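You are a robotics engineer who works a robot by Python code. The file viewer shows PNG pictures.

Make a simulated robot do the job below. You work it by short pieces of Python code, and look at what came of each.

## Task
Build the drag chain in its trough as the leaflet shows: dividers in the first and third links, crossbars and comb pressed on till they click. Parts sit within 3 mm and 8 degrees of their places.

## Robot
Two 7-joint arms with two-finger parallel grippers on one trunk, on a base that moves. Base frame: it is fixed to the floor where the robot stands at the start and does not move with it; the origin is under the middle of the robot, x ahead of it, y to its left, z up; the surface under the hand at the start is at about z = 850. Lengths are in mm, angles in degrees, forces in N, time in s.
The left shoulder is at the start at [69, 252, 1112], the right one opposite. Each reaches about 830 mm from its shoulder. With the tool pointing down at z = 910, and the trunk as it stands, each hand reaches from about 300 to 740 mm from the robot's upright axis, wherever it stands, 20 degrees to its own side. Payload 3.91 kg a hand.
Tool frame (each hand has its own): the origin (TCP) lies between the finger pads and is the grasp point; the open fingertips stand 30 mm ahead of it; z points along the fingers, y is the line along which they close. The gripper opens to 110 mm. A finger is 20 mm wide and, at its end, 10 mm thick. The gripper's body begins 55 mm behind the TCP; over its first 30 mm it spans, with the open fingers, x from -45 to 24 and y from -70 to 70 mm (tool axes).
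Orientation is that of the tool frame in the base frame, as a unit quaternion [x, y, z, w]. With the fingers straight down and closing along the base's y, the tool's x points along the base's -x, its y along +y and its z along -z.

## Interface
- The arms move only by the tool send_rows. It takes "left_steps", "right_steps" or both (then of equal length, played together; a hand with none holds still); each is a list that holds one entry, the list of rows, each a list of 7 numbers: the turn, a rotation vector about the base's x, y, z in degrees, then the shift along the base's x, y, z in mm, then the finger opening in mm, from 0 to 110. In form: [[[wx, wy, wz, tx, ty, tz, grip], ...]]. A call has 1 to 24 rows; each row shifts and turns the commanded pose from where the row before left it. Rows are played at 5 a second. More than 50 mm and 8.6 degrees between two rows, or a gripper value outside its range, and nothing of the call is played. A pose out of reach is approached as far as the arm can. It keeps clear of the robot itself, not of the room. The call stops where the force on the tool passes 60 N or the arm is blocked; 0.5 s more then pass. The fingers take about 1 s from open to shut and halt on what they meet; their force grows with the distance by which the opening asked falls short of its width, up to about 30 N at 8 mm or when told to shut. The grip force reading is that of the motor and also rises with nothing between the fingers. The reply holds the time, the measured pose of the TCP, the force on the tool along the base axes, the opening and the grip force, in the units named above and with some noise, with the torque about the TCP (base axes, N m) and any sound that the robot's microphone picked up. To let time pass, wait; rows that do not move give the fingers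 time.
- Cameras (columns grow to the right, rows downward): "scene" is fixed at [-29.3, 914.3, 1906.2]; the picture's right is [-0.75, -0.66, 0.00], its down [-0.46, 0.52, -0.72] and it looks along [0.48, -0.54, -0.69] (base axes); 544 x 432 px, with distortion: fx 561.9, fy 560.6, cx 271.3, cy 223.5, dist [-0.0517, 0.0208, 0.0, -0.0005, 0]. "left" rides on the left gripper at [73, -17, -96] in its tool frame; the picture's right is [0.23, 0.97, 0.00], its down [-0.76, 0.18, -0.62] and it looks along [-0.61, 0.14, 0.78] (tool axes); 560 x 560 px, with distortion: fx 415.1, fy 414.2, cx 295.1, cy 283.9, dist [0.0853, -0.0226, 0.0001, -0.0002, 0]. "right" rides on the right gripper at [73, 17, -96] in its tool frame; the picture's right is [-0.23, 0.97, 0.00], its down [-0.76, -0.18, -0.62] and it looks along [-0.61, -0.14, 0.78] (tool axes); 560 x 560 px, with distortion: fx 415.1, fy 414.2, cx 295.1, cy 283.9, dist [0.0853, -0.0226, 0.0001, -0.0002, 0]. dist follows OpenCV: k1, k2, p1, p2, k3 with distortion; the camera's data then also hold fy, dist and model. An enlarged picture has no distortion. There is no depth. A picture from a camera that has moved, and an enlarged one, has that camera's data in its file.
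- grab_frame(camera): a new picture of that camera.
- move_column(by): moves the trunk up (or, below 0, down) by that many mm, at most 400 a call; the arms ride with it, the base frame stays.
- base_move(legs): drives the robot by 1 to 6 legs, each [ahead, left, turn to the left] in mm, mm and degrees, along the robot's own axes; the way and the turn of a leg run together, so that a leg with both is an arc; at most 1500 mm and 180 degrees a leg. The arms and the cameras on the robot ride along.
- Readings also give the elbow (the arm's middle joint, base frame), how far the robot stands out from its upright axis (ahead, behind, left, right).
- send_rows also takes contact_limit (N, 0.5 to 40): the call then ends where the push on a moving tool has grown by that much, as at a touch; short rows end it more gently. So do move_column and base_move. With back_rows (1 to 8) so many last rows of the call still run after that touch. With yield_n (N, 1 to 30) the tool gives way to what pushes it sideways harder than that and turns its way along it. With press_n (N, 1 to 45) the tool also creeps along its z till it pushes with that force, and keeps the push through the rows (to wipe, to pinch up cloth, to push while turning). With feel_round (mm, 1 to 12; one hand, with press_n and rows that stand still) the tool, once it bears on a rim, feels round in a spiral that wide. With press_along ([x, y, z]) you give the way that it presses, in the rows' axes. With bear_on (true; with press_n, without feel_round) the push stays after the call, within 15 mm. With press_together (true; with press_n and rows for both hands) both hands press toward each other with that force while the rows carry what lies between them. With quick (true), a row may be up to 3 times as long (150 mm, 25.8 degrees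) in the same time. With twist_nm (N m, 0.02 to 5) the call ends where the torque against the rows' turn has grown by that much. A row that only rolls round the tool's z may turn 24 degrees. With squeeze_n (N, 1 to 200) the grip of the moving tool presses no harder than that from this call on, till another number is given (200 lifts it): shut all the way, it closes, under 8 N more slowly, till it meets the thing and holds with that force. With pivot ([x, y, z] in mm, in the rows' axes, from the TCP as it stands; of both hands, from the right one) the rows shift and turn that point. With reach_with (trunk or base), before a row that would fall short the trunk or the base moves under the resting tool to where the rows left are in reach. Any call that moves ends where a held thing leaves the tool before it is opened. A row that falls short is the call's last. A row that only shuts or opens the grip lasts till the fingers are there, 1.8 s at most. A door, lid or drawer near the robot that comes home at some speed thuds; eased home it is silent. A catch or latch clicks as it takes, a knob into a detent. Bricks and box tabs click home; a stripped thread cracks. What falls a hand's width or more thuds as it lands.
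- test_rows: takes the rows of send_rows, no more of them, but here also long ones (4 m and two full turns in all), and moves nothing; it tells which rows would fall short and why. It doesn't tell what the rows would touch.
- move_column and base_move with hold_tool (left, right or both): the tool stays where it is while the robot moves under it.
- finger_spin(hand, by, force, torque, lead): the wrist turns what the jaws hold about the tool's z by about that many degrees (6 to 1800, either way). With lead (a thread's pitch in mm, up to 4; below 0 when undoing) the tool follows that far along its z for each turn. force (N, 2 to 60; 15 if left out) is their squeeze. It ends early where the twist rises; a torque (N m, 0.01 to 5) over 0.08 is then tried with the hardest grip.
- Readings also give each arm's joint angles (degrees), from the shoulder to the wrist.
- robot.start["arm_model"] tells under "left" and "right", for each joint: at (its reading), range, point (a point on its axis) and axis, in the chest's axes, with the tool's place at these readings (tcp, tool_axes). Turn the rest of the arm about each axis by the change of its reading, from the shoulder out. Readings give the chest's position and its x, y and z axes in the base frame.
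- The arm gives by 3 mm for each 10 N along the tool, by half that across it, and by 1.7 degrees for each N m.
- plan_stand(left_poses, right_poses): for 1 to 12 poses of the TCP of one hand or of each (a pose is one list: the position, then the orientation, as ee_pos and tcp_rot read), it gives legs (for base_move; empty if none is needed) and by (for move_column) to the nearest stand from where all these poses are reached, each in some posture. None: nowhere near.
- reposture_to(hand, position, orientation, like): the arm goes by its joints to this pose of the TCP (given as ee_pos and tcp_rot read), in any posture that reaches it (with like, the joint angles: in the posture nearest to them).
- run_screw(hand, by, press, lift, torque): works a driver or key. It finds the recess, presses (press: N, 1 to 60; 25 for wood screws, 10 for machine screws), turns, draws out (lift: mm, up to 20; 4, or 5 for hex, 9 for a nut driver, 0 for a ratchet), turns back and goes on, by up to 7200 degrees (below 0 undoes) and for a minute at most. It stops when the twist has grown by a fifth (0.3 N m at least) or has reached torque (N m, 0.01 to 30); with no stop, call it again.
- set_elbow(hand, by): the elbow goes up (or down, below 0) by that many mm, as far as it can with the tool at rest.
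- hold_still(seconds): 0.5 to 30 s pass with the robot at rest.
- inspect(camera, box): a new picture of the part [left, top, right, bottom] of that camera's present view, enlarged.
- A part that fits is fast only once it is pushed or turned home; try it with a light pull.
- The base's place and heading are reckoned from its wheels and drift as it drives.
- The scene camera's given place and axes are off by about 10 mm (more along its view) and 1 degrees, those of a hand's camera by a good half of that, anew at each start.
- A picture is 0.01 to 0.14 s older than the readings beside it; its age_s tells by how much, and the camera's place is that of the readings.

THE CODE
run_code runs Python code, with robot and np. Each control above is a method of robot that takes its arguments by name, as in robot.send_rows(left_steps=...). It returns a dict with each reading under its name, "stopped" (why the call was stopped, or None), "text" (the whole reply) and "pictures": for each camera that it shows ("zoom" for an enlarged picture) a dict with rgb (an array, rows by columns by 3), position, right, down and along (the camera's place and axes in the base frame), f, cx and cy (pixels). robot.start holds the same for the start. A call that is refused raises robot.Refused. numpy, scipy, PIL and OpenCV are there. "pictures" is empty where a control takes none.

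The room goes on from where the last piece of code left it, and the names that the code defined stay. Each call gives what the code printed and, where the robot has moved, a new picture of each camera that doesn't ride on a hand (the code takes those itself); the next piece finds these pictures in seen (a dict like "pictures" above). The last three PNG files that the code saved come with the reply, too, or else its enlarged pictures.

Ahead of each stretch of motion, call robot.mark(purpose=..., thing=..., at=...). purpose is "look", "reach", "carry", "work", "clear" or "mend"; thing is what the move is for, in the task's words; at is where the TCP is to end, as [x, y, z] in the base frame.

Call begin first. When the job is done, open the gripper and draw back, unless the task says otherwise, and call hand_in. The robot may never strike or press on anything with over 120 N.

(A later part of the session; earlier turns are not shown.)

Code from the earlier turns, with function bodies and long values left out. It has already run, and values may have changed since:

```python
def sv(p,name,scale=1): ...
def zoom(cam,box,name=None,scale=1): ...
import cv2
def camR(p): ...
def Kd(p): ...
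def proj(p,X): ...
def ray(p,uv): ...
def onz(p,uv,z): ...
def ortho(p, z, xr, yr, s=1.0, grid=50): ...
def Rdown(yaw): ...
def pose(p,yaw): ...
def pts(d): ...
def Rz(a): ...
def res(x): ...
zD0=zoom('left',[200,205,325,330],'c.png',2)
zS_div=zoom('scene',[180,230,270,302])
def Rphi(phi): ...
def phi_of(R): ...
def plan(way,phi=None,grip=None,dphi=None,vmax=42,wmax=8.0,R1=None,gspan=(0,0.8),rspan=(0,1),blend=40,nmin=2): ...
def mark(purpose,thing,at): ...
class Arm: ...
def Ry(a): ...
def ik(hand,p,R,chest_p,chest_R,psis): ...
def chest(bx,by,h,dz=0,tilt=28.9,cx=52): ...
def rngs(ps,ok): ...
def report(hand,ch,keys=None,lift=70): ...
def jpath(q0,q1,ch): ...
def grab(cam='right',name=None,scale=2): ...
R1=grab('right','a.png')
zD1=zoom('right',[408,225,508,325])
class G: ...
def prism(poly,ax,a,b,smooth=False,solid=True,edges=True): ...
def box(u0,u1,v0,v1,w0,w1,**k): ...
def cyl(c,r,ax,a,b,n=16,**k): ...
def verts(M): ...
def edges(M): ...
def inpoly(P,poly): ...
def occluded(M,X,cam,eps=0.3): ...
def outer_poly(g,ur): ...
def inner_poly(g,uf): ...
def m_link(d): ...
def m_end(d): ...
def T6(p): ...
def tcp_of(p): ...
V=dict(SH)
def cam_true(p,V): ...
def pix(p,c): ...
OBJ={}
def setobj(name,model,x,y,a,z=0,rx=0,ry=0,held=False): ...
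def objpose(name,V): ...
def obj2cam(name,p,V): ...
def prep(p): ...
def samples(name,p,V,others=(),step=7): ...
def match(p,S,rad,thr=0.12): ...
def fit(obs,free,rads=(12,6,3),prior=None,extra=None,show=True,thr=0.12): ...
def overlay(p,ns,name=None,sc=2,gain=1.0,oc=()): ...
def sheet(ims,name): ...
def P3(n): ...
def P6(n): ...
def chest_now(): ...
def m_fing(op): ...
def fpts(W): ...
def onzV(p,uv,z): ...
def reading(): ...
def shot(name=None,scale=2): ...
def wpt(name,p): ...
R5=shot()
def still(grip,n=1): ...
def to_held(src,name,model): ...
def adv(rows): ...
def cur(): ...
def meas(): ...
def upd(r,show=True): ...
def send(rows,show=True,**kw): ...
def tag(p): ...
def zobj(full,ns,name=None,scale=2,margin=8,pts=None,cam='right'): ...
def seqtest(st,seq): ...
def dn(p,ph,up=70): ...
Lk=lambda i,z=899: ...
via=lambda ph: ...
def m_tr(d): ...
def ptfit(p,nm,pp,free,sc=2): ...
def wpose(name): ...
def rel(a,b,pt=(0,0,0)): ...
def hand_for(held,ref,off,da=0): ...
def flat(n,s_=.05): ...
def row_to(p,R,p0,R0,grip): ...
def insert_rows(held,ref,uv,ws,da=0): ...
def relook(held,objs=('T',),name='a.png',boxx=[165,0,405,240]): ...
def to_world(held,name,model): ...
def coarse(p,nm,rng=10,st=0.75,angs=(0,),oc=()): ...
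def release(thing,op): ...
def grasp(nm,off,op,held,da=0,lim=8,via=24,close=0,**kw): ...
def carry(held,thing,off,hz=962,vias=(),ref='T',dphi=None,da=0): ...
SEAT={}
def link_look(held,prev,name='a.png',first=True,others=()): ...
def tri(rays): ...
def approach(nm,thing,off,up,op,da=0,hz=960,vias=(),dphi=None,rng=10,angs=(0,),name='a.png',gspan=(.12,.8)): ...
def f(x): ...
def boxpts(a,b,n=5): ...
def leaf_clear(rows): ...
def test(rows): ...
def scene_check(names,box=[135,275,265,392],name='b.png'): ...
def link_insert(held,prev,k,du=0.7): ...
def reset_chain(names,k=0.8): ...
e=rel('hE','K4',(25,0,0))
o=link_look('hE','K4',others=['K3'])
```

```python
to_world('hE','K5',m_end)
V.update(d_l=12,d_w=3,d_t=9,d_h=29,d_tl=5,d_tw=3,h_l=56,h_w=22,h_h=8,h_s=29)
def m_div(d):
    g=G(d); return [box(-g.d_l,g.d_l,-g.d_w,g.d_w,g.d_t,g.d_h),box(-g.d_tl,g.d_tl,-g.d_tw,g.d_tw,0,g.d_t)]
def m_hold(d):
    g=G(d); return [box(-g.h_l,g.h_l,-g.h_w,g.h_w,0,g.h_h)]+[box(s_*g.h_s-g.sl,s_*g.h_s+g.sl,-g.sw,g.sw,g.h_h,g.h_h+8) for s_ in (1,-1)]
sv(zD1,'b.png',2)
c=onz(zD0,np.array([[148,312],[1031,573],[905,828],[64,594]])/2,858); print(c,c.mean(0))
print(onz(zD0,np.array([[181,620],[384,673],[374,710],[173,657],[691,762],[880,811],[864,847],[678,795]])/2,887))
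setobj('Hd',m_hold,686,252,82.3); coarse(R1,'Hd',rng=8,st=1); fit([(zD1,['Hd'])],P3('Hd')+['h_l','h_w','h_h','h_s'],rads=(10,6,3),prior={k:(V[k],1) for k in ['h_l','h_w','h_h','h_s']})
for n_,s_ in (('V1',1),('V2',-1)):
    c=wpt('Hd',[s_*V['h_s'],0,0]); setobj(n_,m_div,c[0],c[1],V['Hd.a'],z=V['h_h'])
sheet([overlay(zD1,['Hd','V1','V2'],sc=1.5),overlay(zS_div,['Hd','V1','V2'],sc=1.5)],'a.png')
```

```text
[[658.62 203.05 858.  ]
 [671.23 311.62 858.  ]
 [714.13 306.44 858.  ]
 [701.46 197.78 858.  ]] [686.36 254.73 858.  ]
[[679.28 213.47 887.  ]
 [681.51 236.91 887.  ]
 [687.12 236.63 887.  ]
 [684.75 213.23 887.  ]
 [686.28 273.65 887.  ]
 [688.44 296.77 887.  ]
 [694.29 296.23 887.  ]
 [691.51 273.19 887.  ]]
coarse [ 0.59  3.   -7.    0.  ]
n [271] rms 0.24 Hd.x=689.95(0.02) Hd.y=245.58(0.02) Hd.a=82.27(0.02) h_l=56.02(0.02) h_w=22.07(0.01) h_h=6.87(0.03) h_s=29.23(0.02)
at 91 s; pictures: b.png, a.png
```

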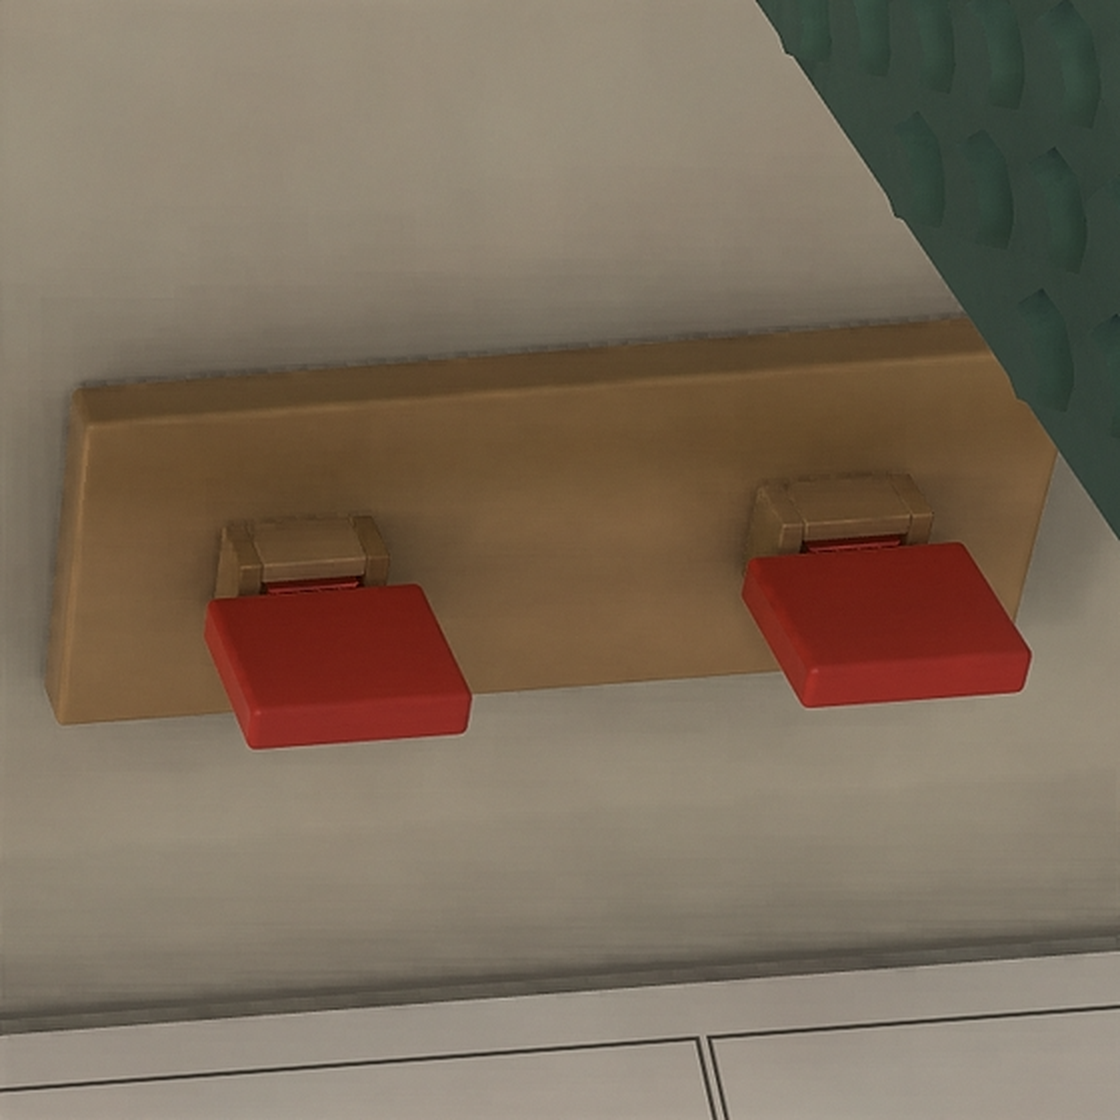

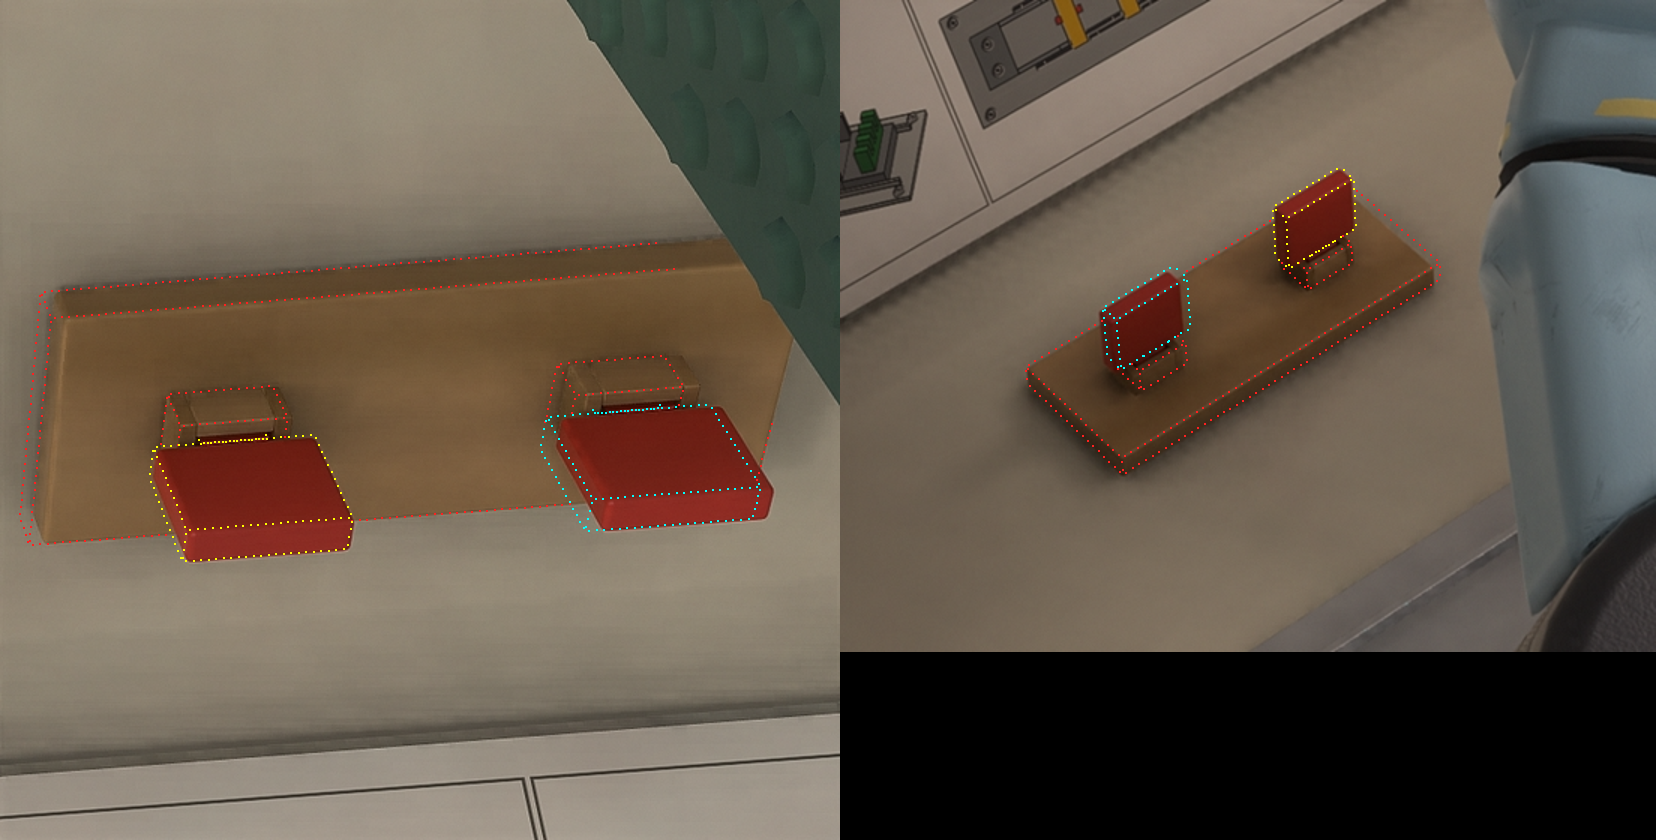

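```python
V.update(h_l=55,h_s=30); V['Hd.y']+=1.3
for n_,s_ in (('V1',1),('V2',-1)):
    c=wpt('Hd',[s_*30,0,0]); setobj(n_,m_div,c[0],c[1],V['Hd.a'],z=V['h_h'])
zS_div['stand']='sx'
fr=['h_l','h_w','h_h','h_s','d_l','d_w','d_t','d_h']
fit([(zD1,['Hd','V1','V2']),(zS_div,['Hd','V1','V2'])],P3('Hd')+P3('V1')+P3('V2')+fr+['sxx','sxy'],rads=(5,3),prior={k:(V[k],1) for k in fr})
def finger_pts(p,uv,xp=10):
    q={k:v for k,v in p.items() if k!='stand'}; R,t=cam_true(q,V); Rt_,tt=tcp_of(p); K,d=Kd(p)
    n=cv2.undistortPoints(np.array(uv,float).reshape(-1,1,2)/2,K,d).reshape(-1,2); v=np.c_[n,np.ones(len(n))]@R.T@Rt_; o_=(t-tt)@Rt_
    return o_+v*((xp-o_[0])/v[:,0])[:,None]
print(finger_pts(R5,[(803,347),(860,336),(880,347),(910,412),(962,413),(1015,500),(1119,645)],9.5)-[0,34.5,0])
sheet([overlay(zD1,['Hd','V1','V2'],sc=1.5),overlay(zS_div,['Hd','V1','V2'],sc=1.5)],'a.png')
```

```text
n [271, 90, 89, 162, 48, 45] rms 0.28 Hd.x=690.03(0.02) Hd.y=246.56(0.02) Hd.a=82.29(0.02) V1.x=694.05(0.05) V1.y=276.43(0.03) V1.a=82.18(0.12) V2.x=685.94(0.05) V2.y=216.81(0.02) V2.a=82.58(0.14) h_l=54.97(0.02) h_w=22.06(0.01) h_h=6.95(0.03) h_s=30.24(0.03) d_l=11.65(0.01) d_w=2.90(0.01) d_t=8.56(0.06) d_h=29.41(0.06) sxx=0.46(0.02) sxy=-0.61(0.05)
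[[  9.5    0.59  29.11]
 [  9.5    9.01  28.54]
 [  9.5   10.65  23.55]
 [  9.5    9.23   3.79]
 [  9.5   14.67   1.04]
 [  9.5   13.57 -18.41]
 [  9.5   13.29 -40.96]]
at 91 s; pictures: a.png
```

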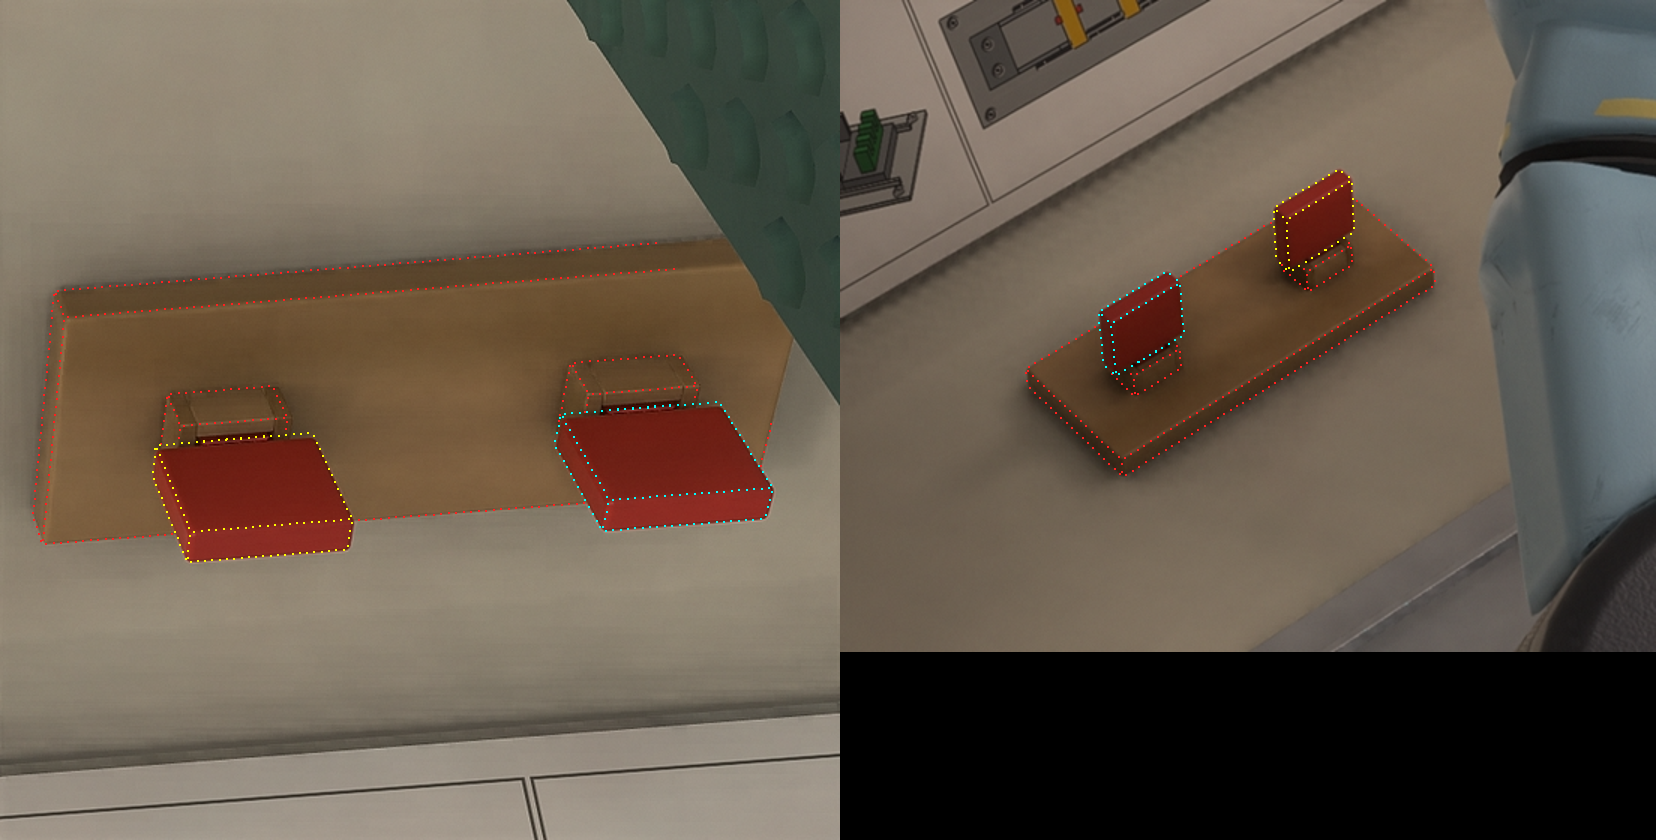

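```python
V.update(d_l=11.85,d_w=2.95,d_t=9,d_h=29.5)
for n_ in ('Hd','V1','V2'): V[n_+'.x']-=4; V[n_+'.y']+=0.5
release('end bracket',70)
o=approach('V1','first divider',[0,0,45],32,24,hz=945,rng=5,gspan=(.25,.9))
F,zz,_=o; zH=zobj(F,['Hd','V1','V2'])
for n_ in ('Hd','V2'): coarse(F,n_,rng=4,st=.5,oc=['V1'])
fr=['d_l','d_w','d_h','d_t']
fit([(zH,['Hd','V1','V2']),(zz,['Hd','V1','V2'])],P3('Hd')+['Hd.z']+P3('V1')+P3('V2')+['V1.z','V2.z']+fr,rads=(6,4,3),prior={k:(V[k],.1) for k in fr},extra=lambda W:np.array([W['V1.z']-W['Hd.z']-W['h_h'],W['V2.z']-W['Hd.z']-W['h_h']])*30)
overlay(zH,['Hd','V1','V2'],'b.png')
```

```text
leaflet clearance 31.9
7 rows: every row is in reach
t 93.3 pos [690.12 275.74 933.8 ] phi 82.22 meas-cmd [ 0.07 -1.19  0.27] [ 0.15 -0.27  0.05] F [0.2, 0.3, 0.3] T [0.02, -0.01, -0.02] open 23.7 gf 0.0 stop None
   q [117.9, 26.9, -87.4, 98.5, -90.5, 92.1, -3.8] elb [596.0, -21.1, 1110.4] chest [228.1, 313.8, 1122.5] []
coarse [ 0.7  -1.25  1.    0.  ]
n [264] rms 0.54 V1.x=688.80(0.02) V1.y=277.56(0.07) V1.a=82.18(0.03) V1.z=4.48(0.13)
coarse [ 0.47 -1.    1.5   0.  ]
coarse [ 0.76 -1.    1.    0.  ]
n [235, 93, 79, 134, 236] rms 0.47 Hd.x=685.61(0.02) Hd.y=249.34(0.03) Hd.a=82.15(0.02) Hd.z=1.62(0.07) V1.x=689.49(0.01) V1.y=279.41(0.03) V1.a=82.15(0.03) V2.x=681.41(0.03) V2.y=220.20(0.09) V2.a=82.16(0.10) V1.z=8.56(0.07) V2.z=8.56(0.07) d_l=11.61(0.01) d_w=2.87(0.00) d_h=29.33(0.04) d_t=9.12(0.04)
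at 93 s; pictures: scene, a.png, b.png
```

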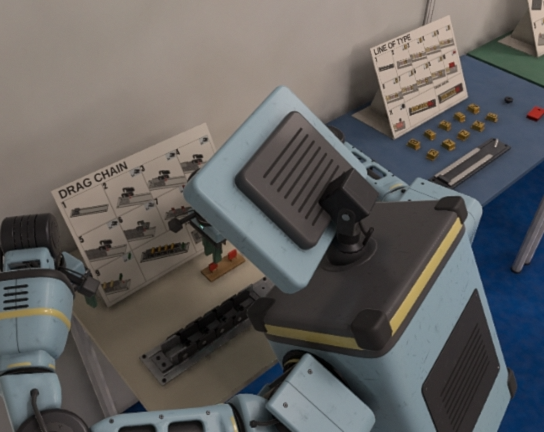

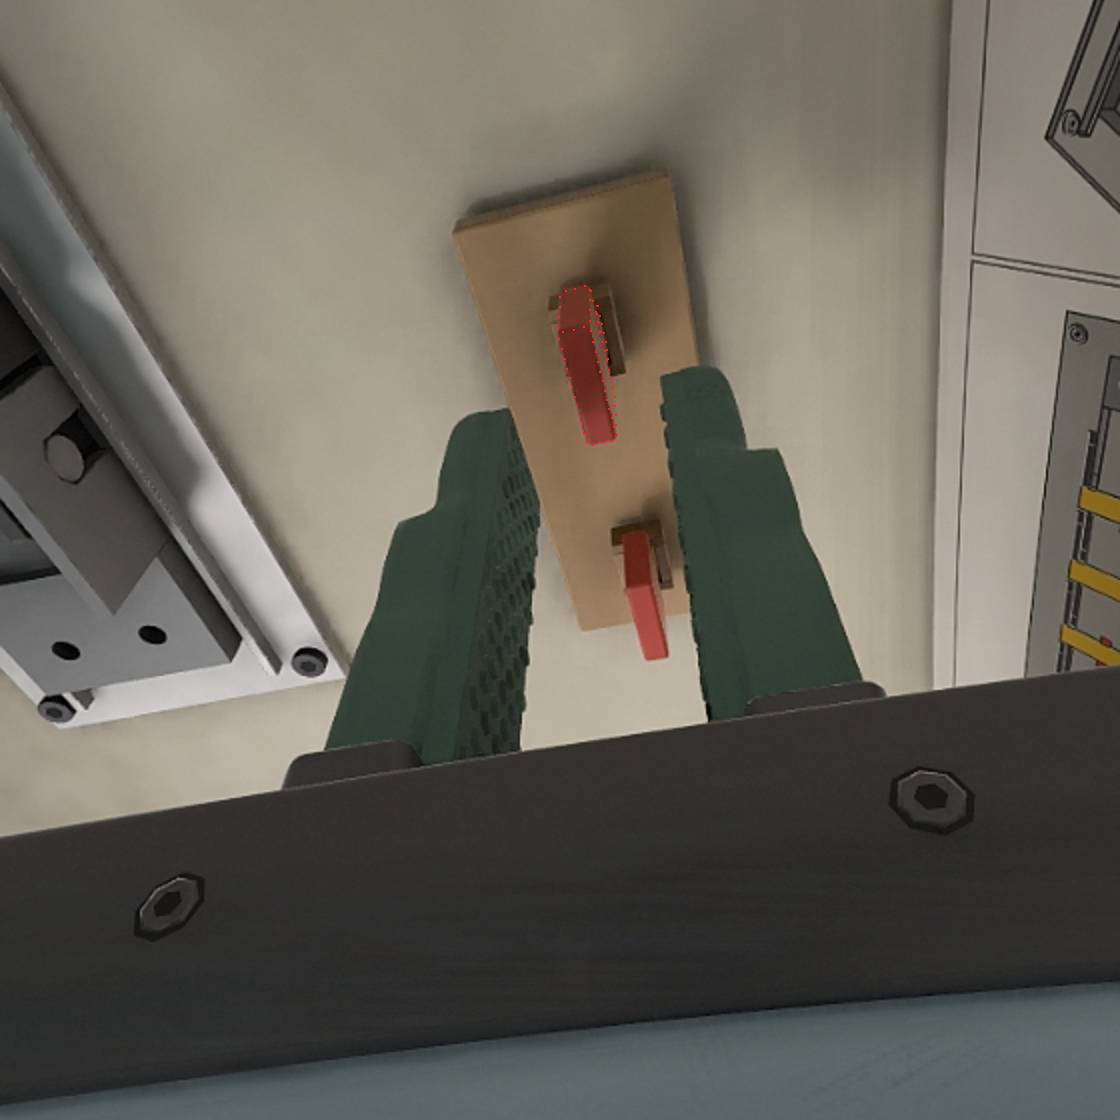

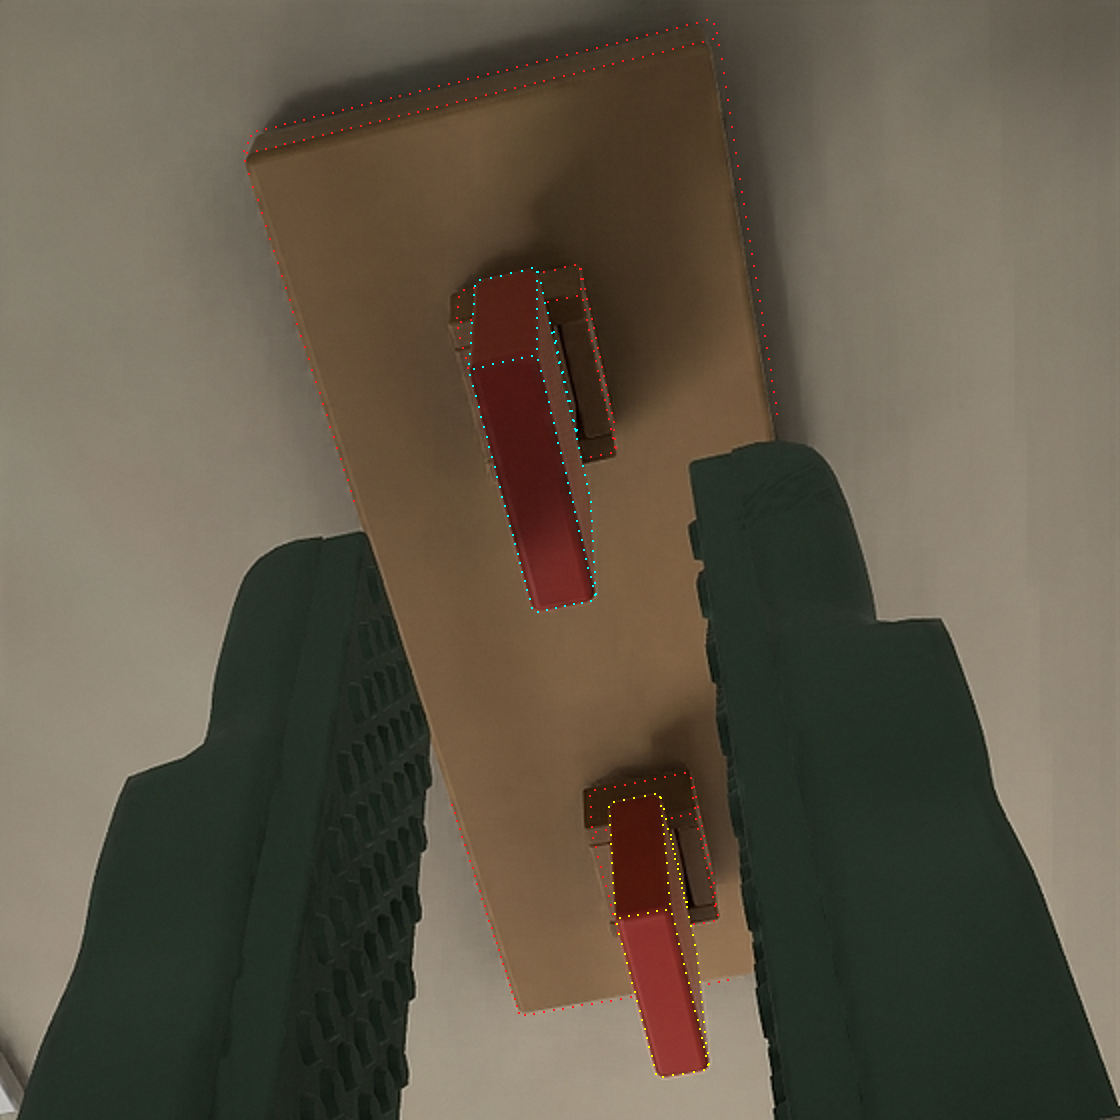

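```python
def slide_z(n_,z,p):
    R,t=cam_true(p,V); c=wpt(n_,[0,0,15]); d=(c-t)/(c-t)[2]*(z-V[n_+'.z']); V[n_+'.x']+=d[0]; V[n_+'.y']+=d[1]; V[n_+'.z']=z
slide_z('Hd',-0.3,F); slide_z('V1',6.65,F); slide_z('V2',6.65,F)
fit([(zH,['Hd'],['V1','V2'])],P3('Hd')+['Hd.z'],rads=(6,4,3))
for n_ in ('V1','V2'): slide_z(n_,V['Hd.z']+V['h_h'],F)
fit([(zH,['V1','V2'],['Hd']),(zz,['V1'],['Hd'])],P3('V1')+P3('V2')+fr,rads=(6,4,3),prior={k:(V[k],.1) for k in fr})
print(rel('V1','Hd'),rel('V2','Hd'))
def grasp2(nm,off,op,held,fixture=None,da=0,lim=6,via=16,**kw):
    g=wpt(nm,off); p,_=cur()
    rows=plan([g+[0,0,min(via,0.6*(p[2]-g[2]))],g],V[nm+'.a']+da,op,vmax=10,blend=6,rspan=(0,.5))
    r=send(rows,contact_limit=lim)
    if r['stopped']: return False
    F=shot(); V0=dict(V)
    if fixture:
        fit([(F,[fixture],[nm])],P3(fixture)+[fixture+'.z'],rads=(6,4,3),prior={fixture+'.z':(V[fixture+'.z'],.2)})
        for k in 'xyz': V[nm+'.'+k]+=V[fixture+'.'+k]-V0[fixture+'.'+k]
    s_=fit([(F,[nm],[fixture] if fixture else [])],P3(nm),rads=(6,4,3))
    if np.hypot(V[nm+'.x']-V0[nm+'.x'],V[nm+'.y']-V0[nm+'.y'])>3 or np.std(s_.fun)>0.6:
        overlay(F,[nm],'c.png'); print('CHECK'); return False
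    r=send(still(0),**kw)
    to_held(nm,held,OBJ[nm]['model']); print('expected in hand',np.array(objpose(held,V)))
    return r['right_grip_force']>4
ok=grasp2('V1',[0,0,45],18,'hV1',fixture='Hd')
if ok:
    F=shot(); zv=zobj(F,['hV1'],margin=25); overlay(zv,['hV1'],'a.png',gain=1.3)
```

```text
n [236] rms 0.41 Hd.x=685.41(0.02) Hd.y=248.91(0.03) Hd.a=82.15(0.03) Hd.z=0.59(0.08)
n [93, 79, 238] rms 0.47 V1.x=689.32(0.01) V1.y=278.97(0.02) V1.a=82.13(0.03) V2.x=681.18(0.02) V2.y=219.31(0.07) V2.a=82.15(0.09) d_l=11.73(0.01) d_w=2.90(0.00) d_h=29.28(0.04) d_t=9.17(0.04)
[30.31  0.23  6.95 -0.02  0.    0.  ] [-29.9    0.16   6.95  -0.     0.     0.  ]
t 95.1 pos [689.39 278.56 901.7 ] phi 82.17 meas-cmd [ 0.07 -0.41 -0.51] [ 0.22 -0.36  0.04] F [-0.3, 0.3, -0.8] T [-0.01, -0.02, -0.01] open 19.6 gf 0.0 stop None
   q [115.1, 26.6, -89.0, 98.3, -93.5, 89.6, -3.6] elb [601.3, -19.6, 1096.4] chest [228.1, 313.8, 1122.5] []
n [94] rms 0.43 Hd.x=685.32(0.06) Hd.y=248.90(0.06) Hd.a=82.42(0.09) Hd.z=0.53(0.08)
n [53] rms 0.35 V1.x=689.43(0.03) V1.y=279.30(0.06) V1.a=81.99(0.16)
t 95.6 pos [689.3  278.46 901.59] phi 82.17 meas-cmd [-0.03 -0.51 -0.61] [ 0.22 -0.37  0.04] F [-0.3, -0.1, 0.3] T [0.0, 0.02, 0.01] open 4.6 gf 30.0 stop None
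   q [115.1, 26.6, -89.0, 98.4, -93.6, 89.6, -3.6] elb [601.3, -19.6, 1096.4] chest [228.1, 313.8, 1122.5] ['right_mean force: [0.12, 0.12, -0.17]']
expected in hand [  0.34  -0.06 -45.07  -0.14  -0.    -0.  ]
at 96 s; pictures: scene, a.png
```

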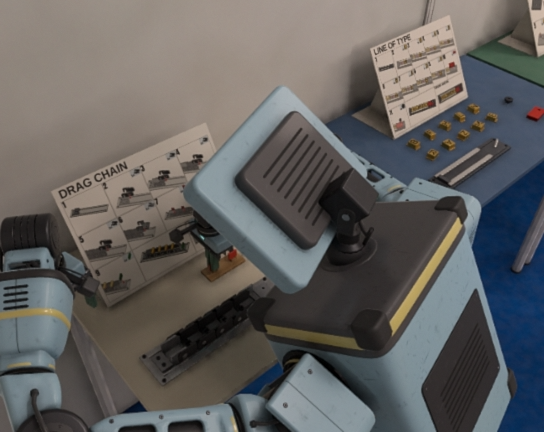

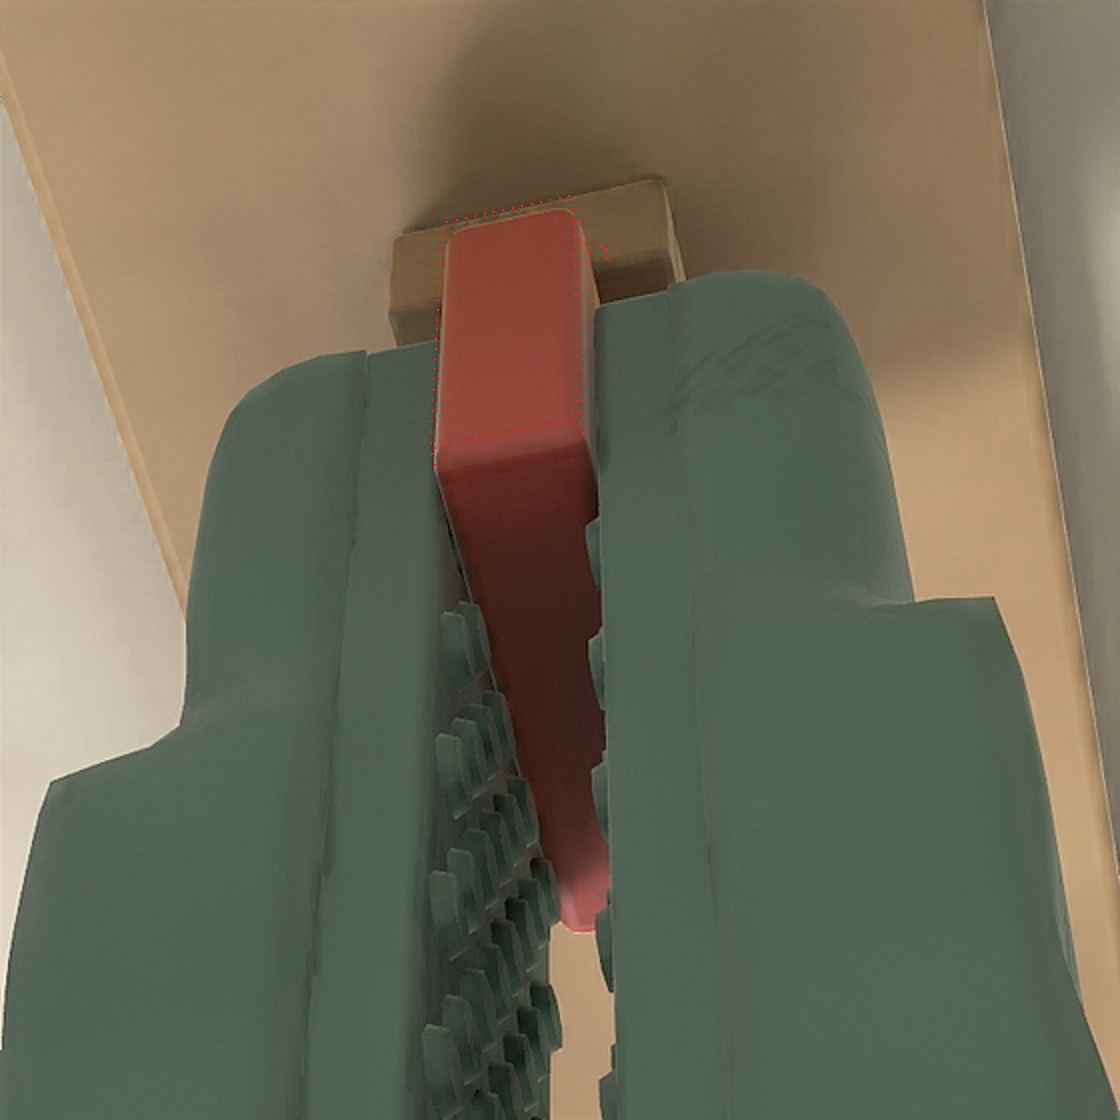

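```python
def on_obj_plane(p,nm,uv,w,sc=2):
    R,t=obj2cam(nm,p,V); K,d=Kd(p); n=cv2.undistortPoints(((np.array(uv,float)+.5)/sc-.5).reshape(-1,1,2),K,d).reshape(-1,2)
    v=np.c_[n,np.ones(len(n))]@R; o_=-R.T@t; return o_+v*((np.array(w)-o_[2])/v[:,2])[:,None]
print(on_obj_plane(zv,'hV1',[(578,932),(510,218),(510,455),(662,177),(394,238),(672,244),(391,313)],[29.3,9.6,29.1,0,0,8,8]))
def div_fit(held,zv):
    zq=dict(zv); zq['open']=zv['open']+2.2
    return fit([(zq,[held])],[held+'.x',held+'.y'],rads=(12,6,3))
div_fit('hV1',zv); V['hV1.a']=0.0; V['hV1.p']=0.15; V['hV1.q']=0.3
print(on_obj_plane(zv,'hV1',[(578,932),(510,218),(510,455),(662,177),(394,238),(672,244),(391,313)],[29.3,9.6,29.1,0,0,8,8]))
scene_check(['K1','K2','K3','K4'])
```

```text
[[-12.05   2.4   29.3 ]
 [ 11.51  -0.03   9.6 ]
 [ 10.69   0.02  29.1 ]
 [  7.66  -6.2    0.  ]
 [  7.51   6.49   0.  ]
 [  8.04  -6.47   8.  ]
 [  7.61   6.31   8.  ]]
n [51] rms 0.35 hV1.x=0.28(0.01) hV1.y=-0.19(0.01)
[[-12.08   2.63  29.3 ]
 [ 11.49   0.1    9.6 ]
 [ 10.57   0.21  29.1 ]
 [  7.68  -6.08   0.  ]
 [  7.57   6.6    0.  ]
 [  8.02  -6.34   8.  ]
 [  7.63   6.44   8.  ]]
sK1 [ 0.03 -0.36  0.    0.07  0.    0.  ]
sK2 [-49.79   0.03   0.    -0.3    0.     0.  ]
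sK3 [-99.59   0.48   0.    -0.36   0.     0.  ]
sK4 [-149.4     0.28    0.     -0.39    0.      0.  ]
at 96 s; pictures: b.png
```

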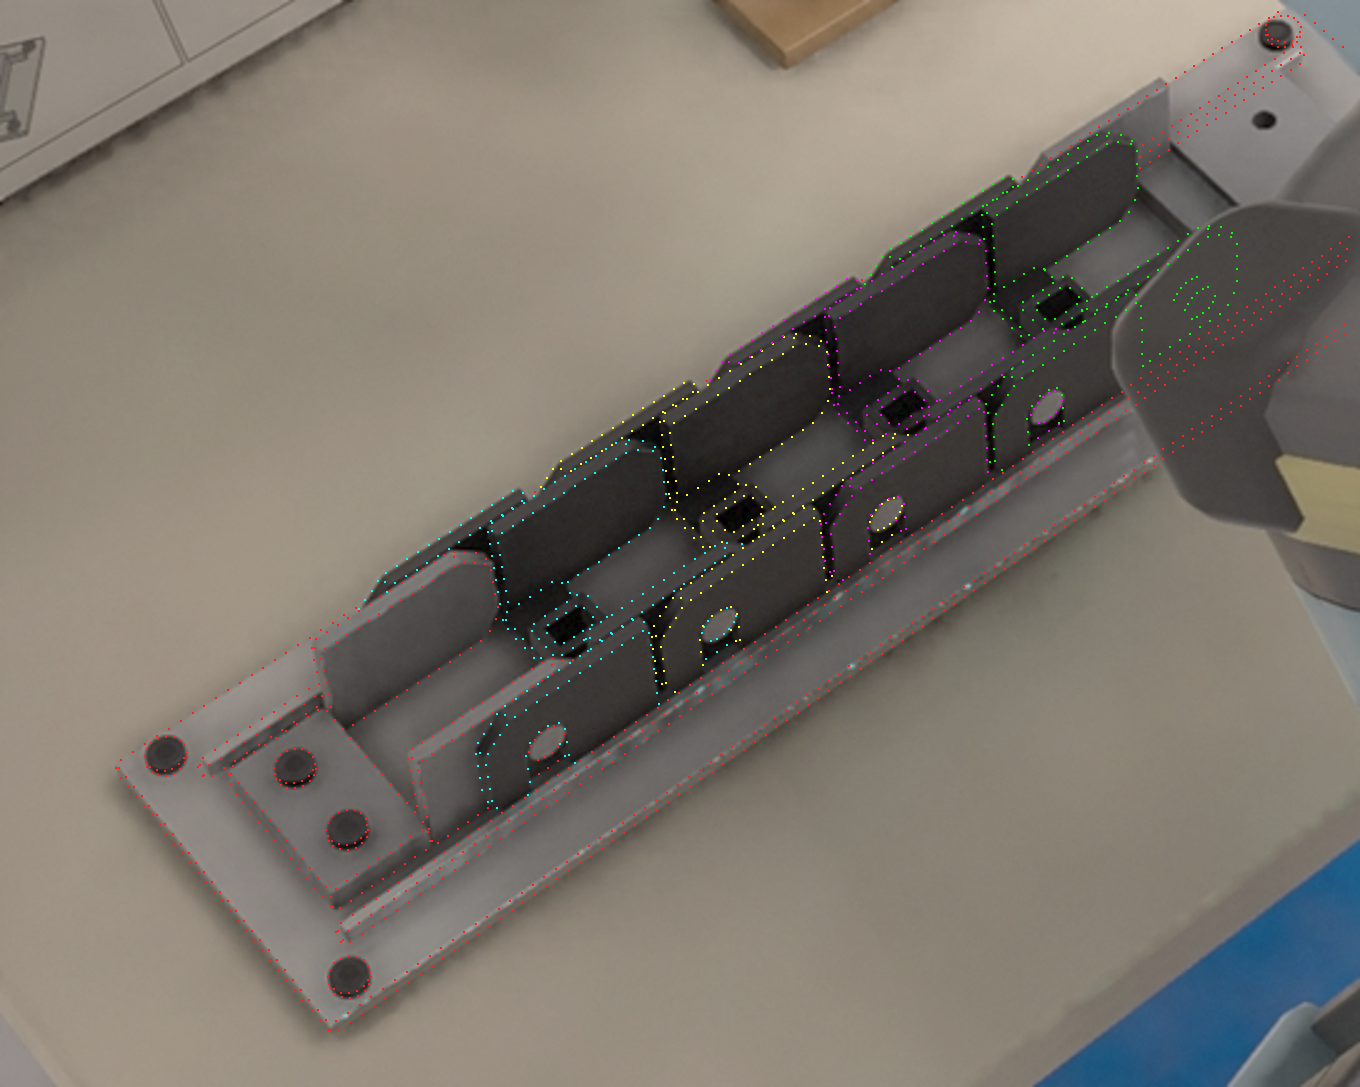

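```python
setobj('hV1',m_div,-0.02,-0.04,0,z=-45,held=True)
reset_chain(['K1','K2','K3','K4'],k=0.3); c=wpt('T',[-199.7,.3,0]); setobj('K5',m_end,c[0],c[1],82,z=3)
SEAT['hV']=4
r=carry('hV1','first divider',[0,0,17.5],ref='K1',hz=955)
CH=['T','K1','K2','K3','K4','K5']
def sock_look(held,tg,name='a.png',first=True,extra_oc=(),rng=3.5):
    F=shot(); z1=zobj(F,[tg]); i=CH.index(tg); nb=[CH[j] for j in (i-1,i+1) if j<len(CH)]; oc=nb+[held]+list(extra_oc)
    a0=np.array([V[tg+'.'+k] for k in 'xyz'])
    if first: coarse(F,tg,rng=rng,st=.5,oc=oc)
    fit([(z1,[tg],oc)],P3(tg)+[tg+'.z'],rads=(8,5,3),thr=0.08)
    dl=np.array([V[tg+'.'+k] for k in 'xyz'])-a0
    for o_ in CH+PLACED:
        if o_!=tg:
            for k,d in zip('xyz',dl): V[o_+'.'+k]+=d
    print('held vs',tg,rel(held,tg))
    overlay(z1,[tg,held]+nb,name,gain=1.5,oc=extra_oc); return F,z1
PLACED=[]
o=sock_look('hV1','K1'); zv2=zobj(o[0],['hV1'],margin=25); overlay(zv2,['hV1','K1'],'b.png',gain=1.5)
```

```text
leaflet clearance 19.3
10 rows: every row is in reach
t 98.0 pos [573.04 471.36 913.68] phi 82.21 meas-cmd [-0.64  1.86 -1.48] [ 0.26 -0.39 -0.06] F [0.0, 0.3, 0.5] T [0.03, 0.02, -0.03] open 4.6 gf 29.7 stop None
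   q [117.4, -4.8, -90.0, 88.4, -91.8, 89.9, 17.8] elb [593.0, 163.1, 1104.6] chest [228.0, 313.1, 1122.0] []
coarse [ 0.64  0.5  -2.    0.  ]
n [334] rms 0.50 K1.x=574.69(0.01) K1.y=467.60(0.02) K1.a=82.54(0.03) K1.z=4.45(0.04)
held vs K1 [ 1.73  1.22 16.05 -0.27  0.    0.  ]
at 98 s; pictures: scene, a.png, b.png
```

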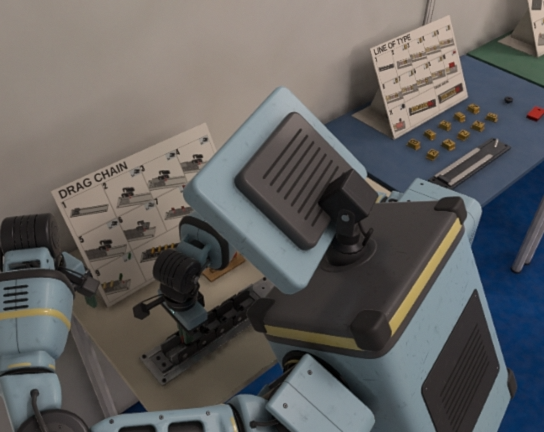

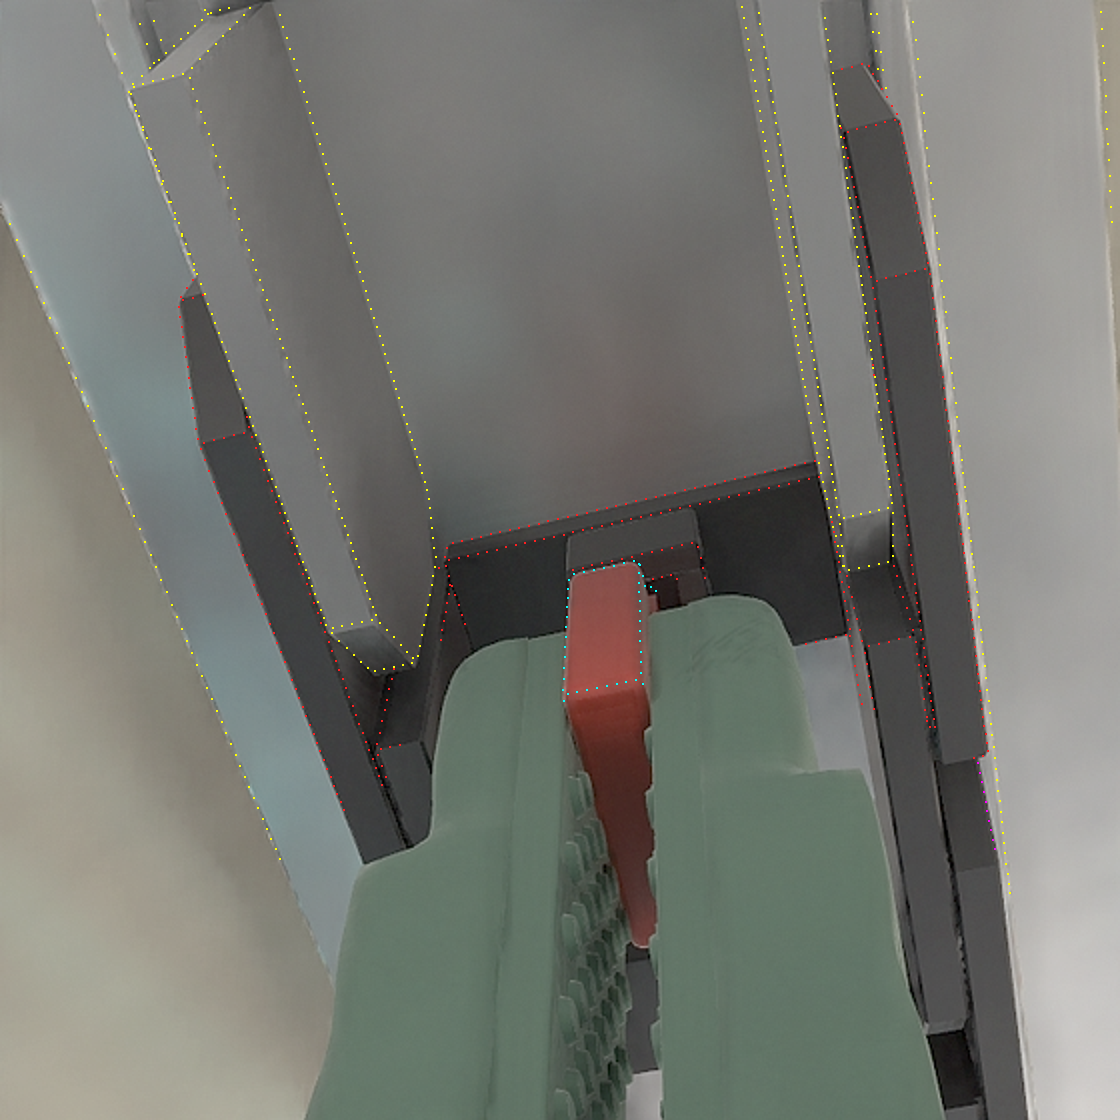

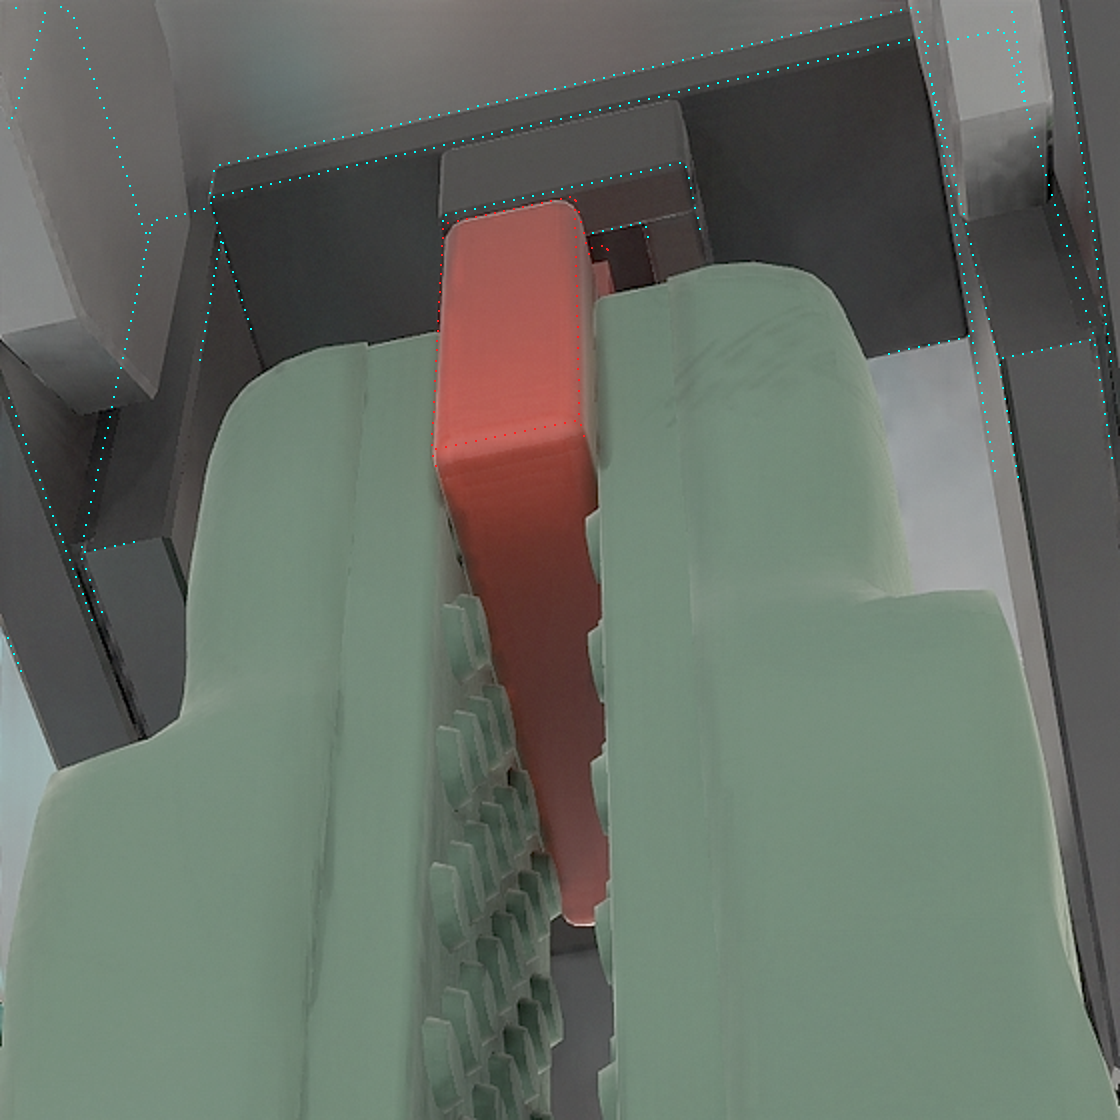

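```python
send(insert_rows('hV1','K1',(0.2,0.1),[15,13.5]))
o=sock_look('hV1','K1',rng=2)
e=rel('hV1','K1')
if abs(e[0])<1 and abs(e[1])<0.9:
    r=send(insert_rows('hV1','K1',(0.1,0),[e[2]-.5,11.5,10,7.5,5,3.3]),contact_limit=5)
    o=sock_look('hV1','K1',rng=2)
zv2=zobj(o[0],['hV1'],margin=25); overlay(zv2,['hV1','K1'],'b.png',gain=1.5)
```

```text
t 98.9 pos [575.34 467.71 911.87] phi 82.22 meas-cmd [ 0.75 -0.13 -0.75] [ 0.17 -0.32 -0.32] F [-0.2, 1.2, -0.3] T [-0.03, 0.03, -0.03] open 4.6 gf 29.6 stop None
   q [117.2, -4.2, -90.2, 88.7, -92.0, 89.7, 17.6] elb [597.7, 161.7, 1103.0] chest [228.1, 313.0, 1122.0] []
coarse [ 0.62 -1.    2.    0.  ]
n [333] rms 0.53 K1.x=573.81(0.01) K1.y=469.15(0.02) K1.a=82.73(0.03) K1.z=4.24(0.04)
held vs K1 [-1.22 -0.97 13.72 -0.18  0.   -0.  ]
at 99 s; pictures: scene, a.png, b.png
```

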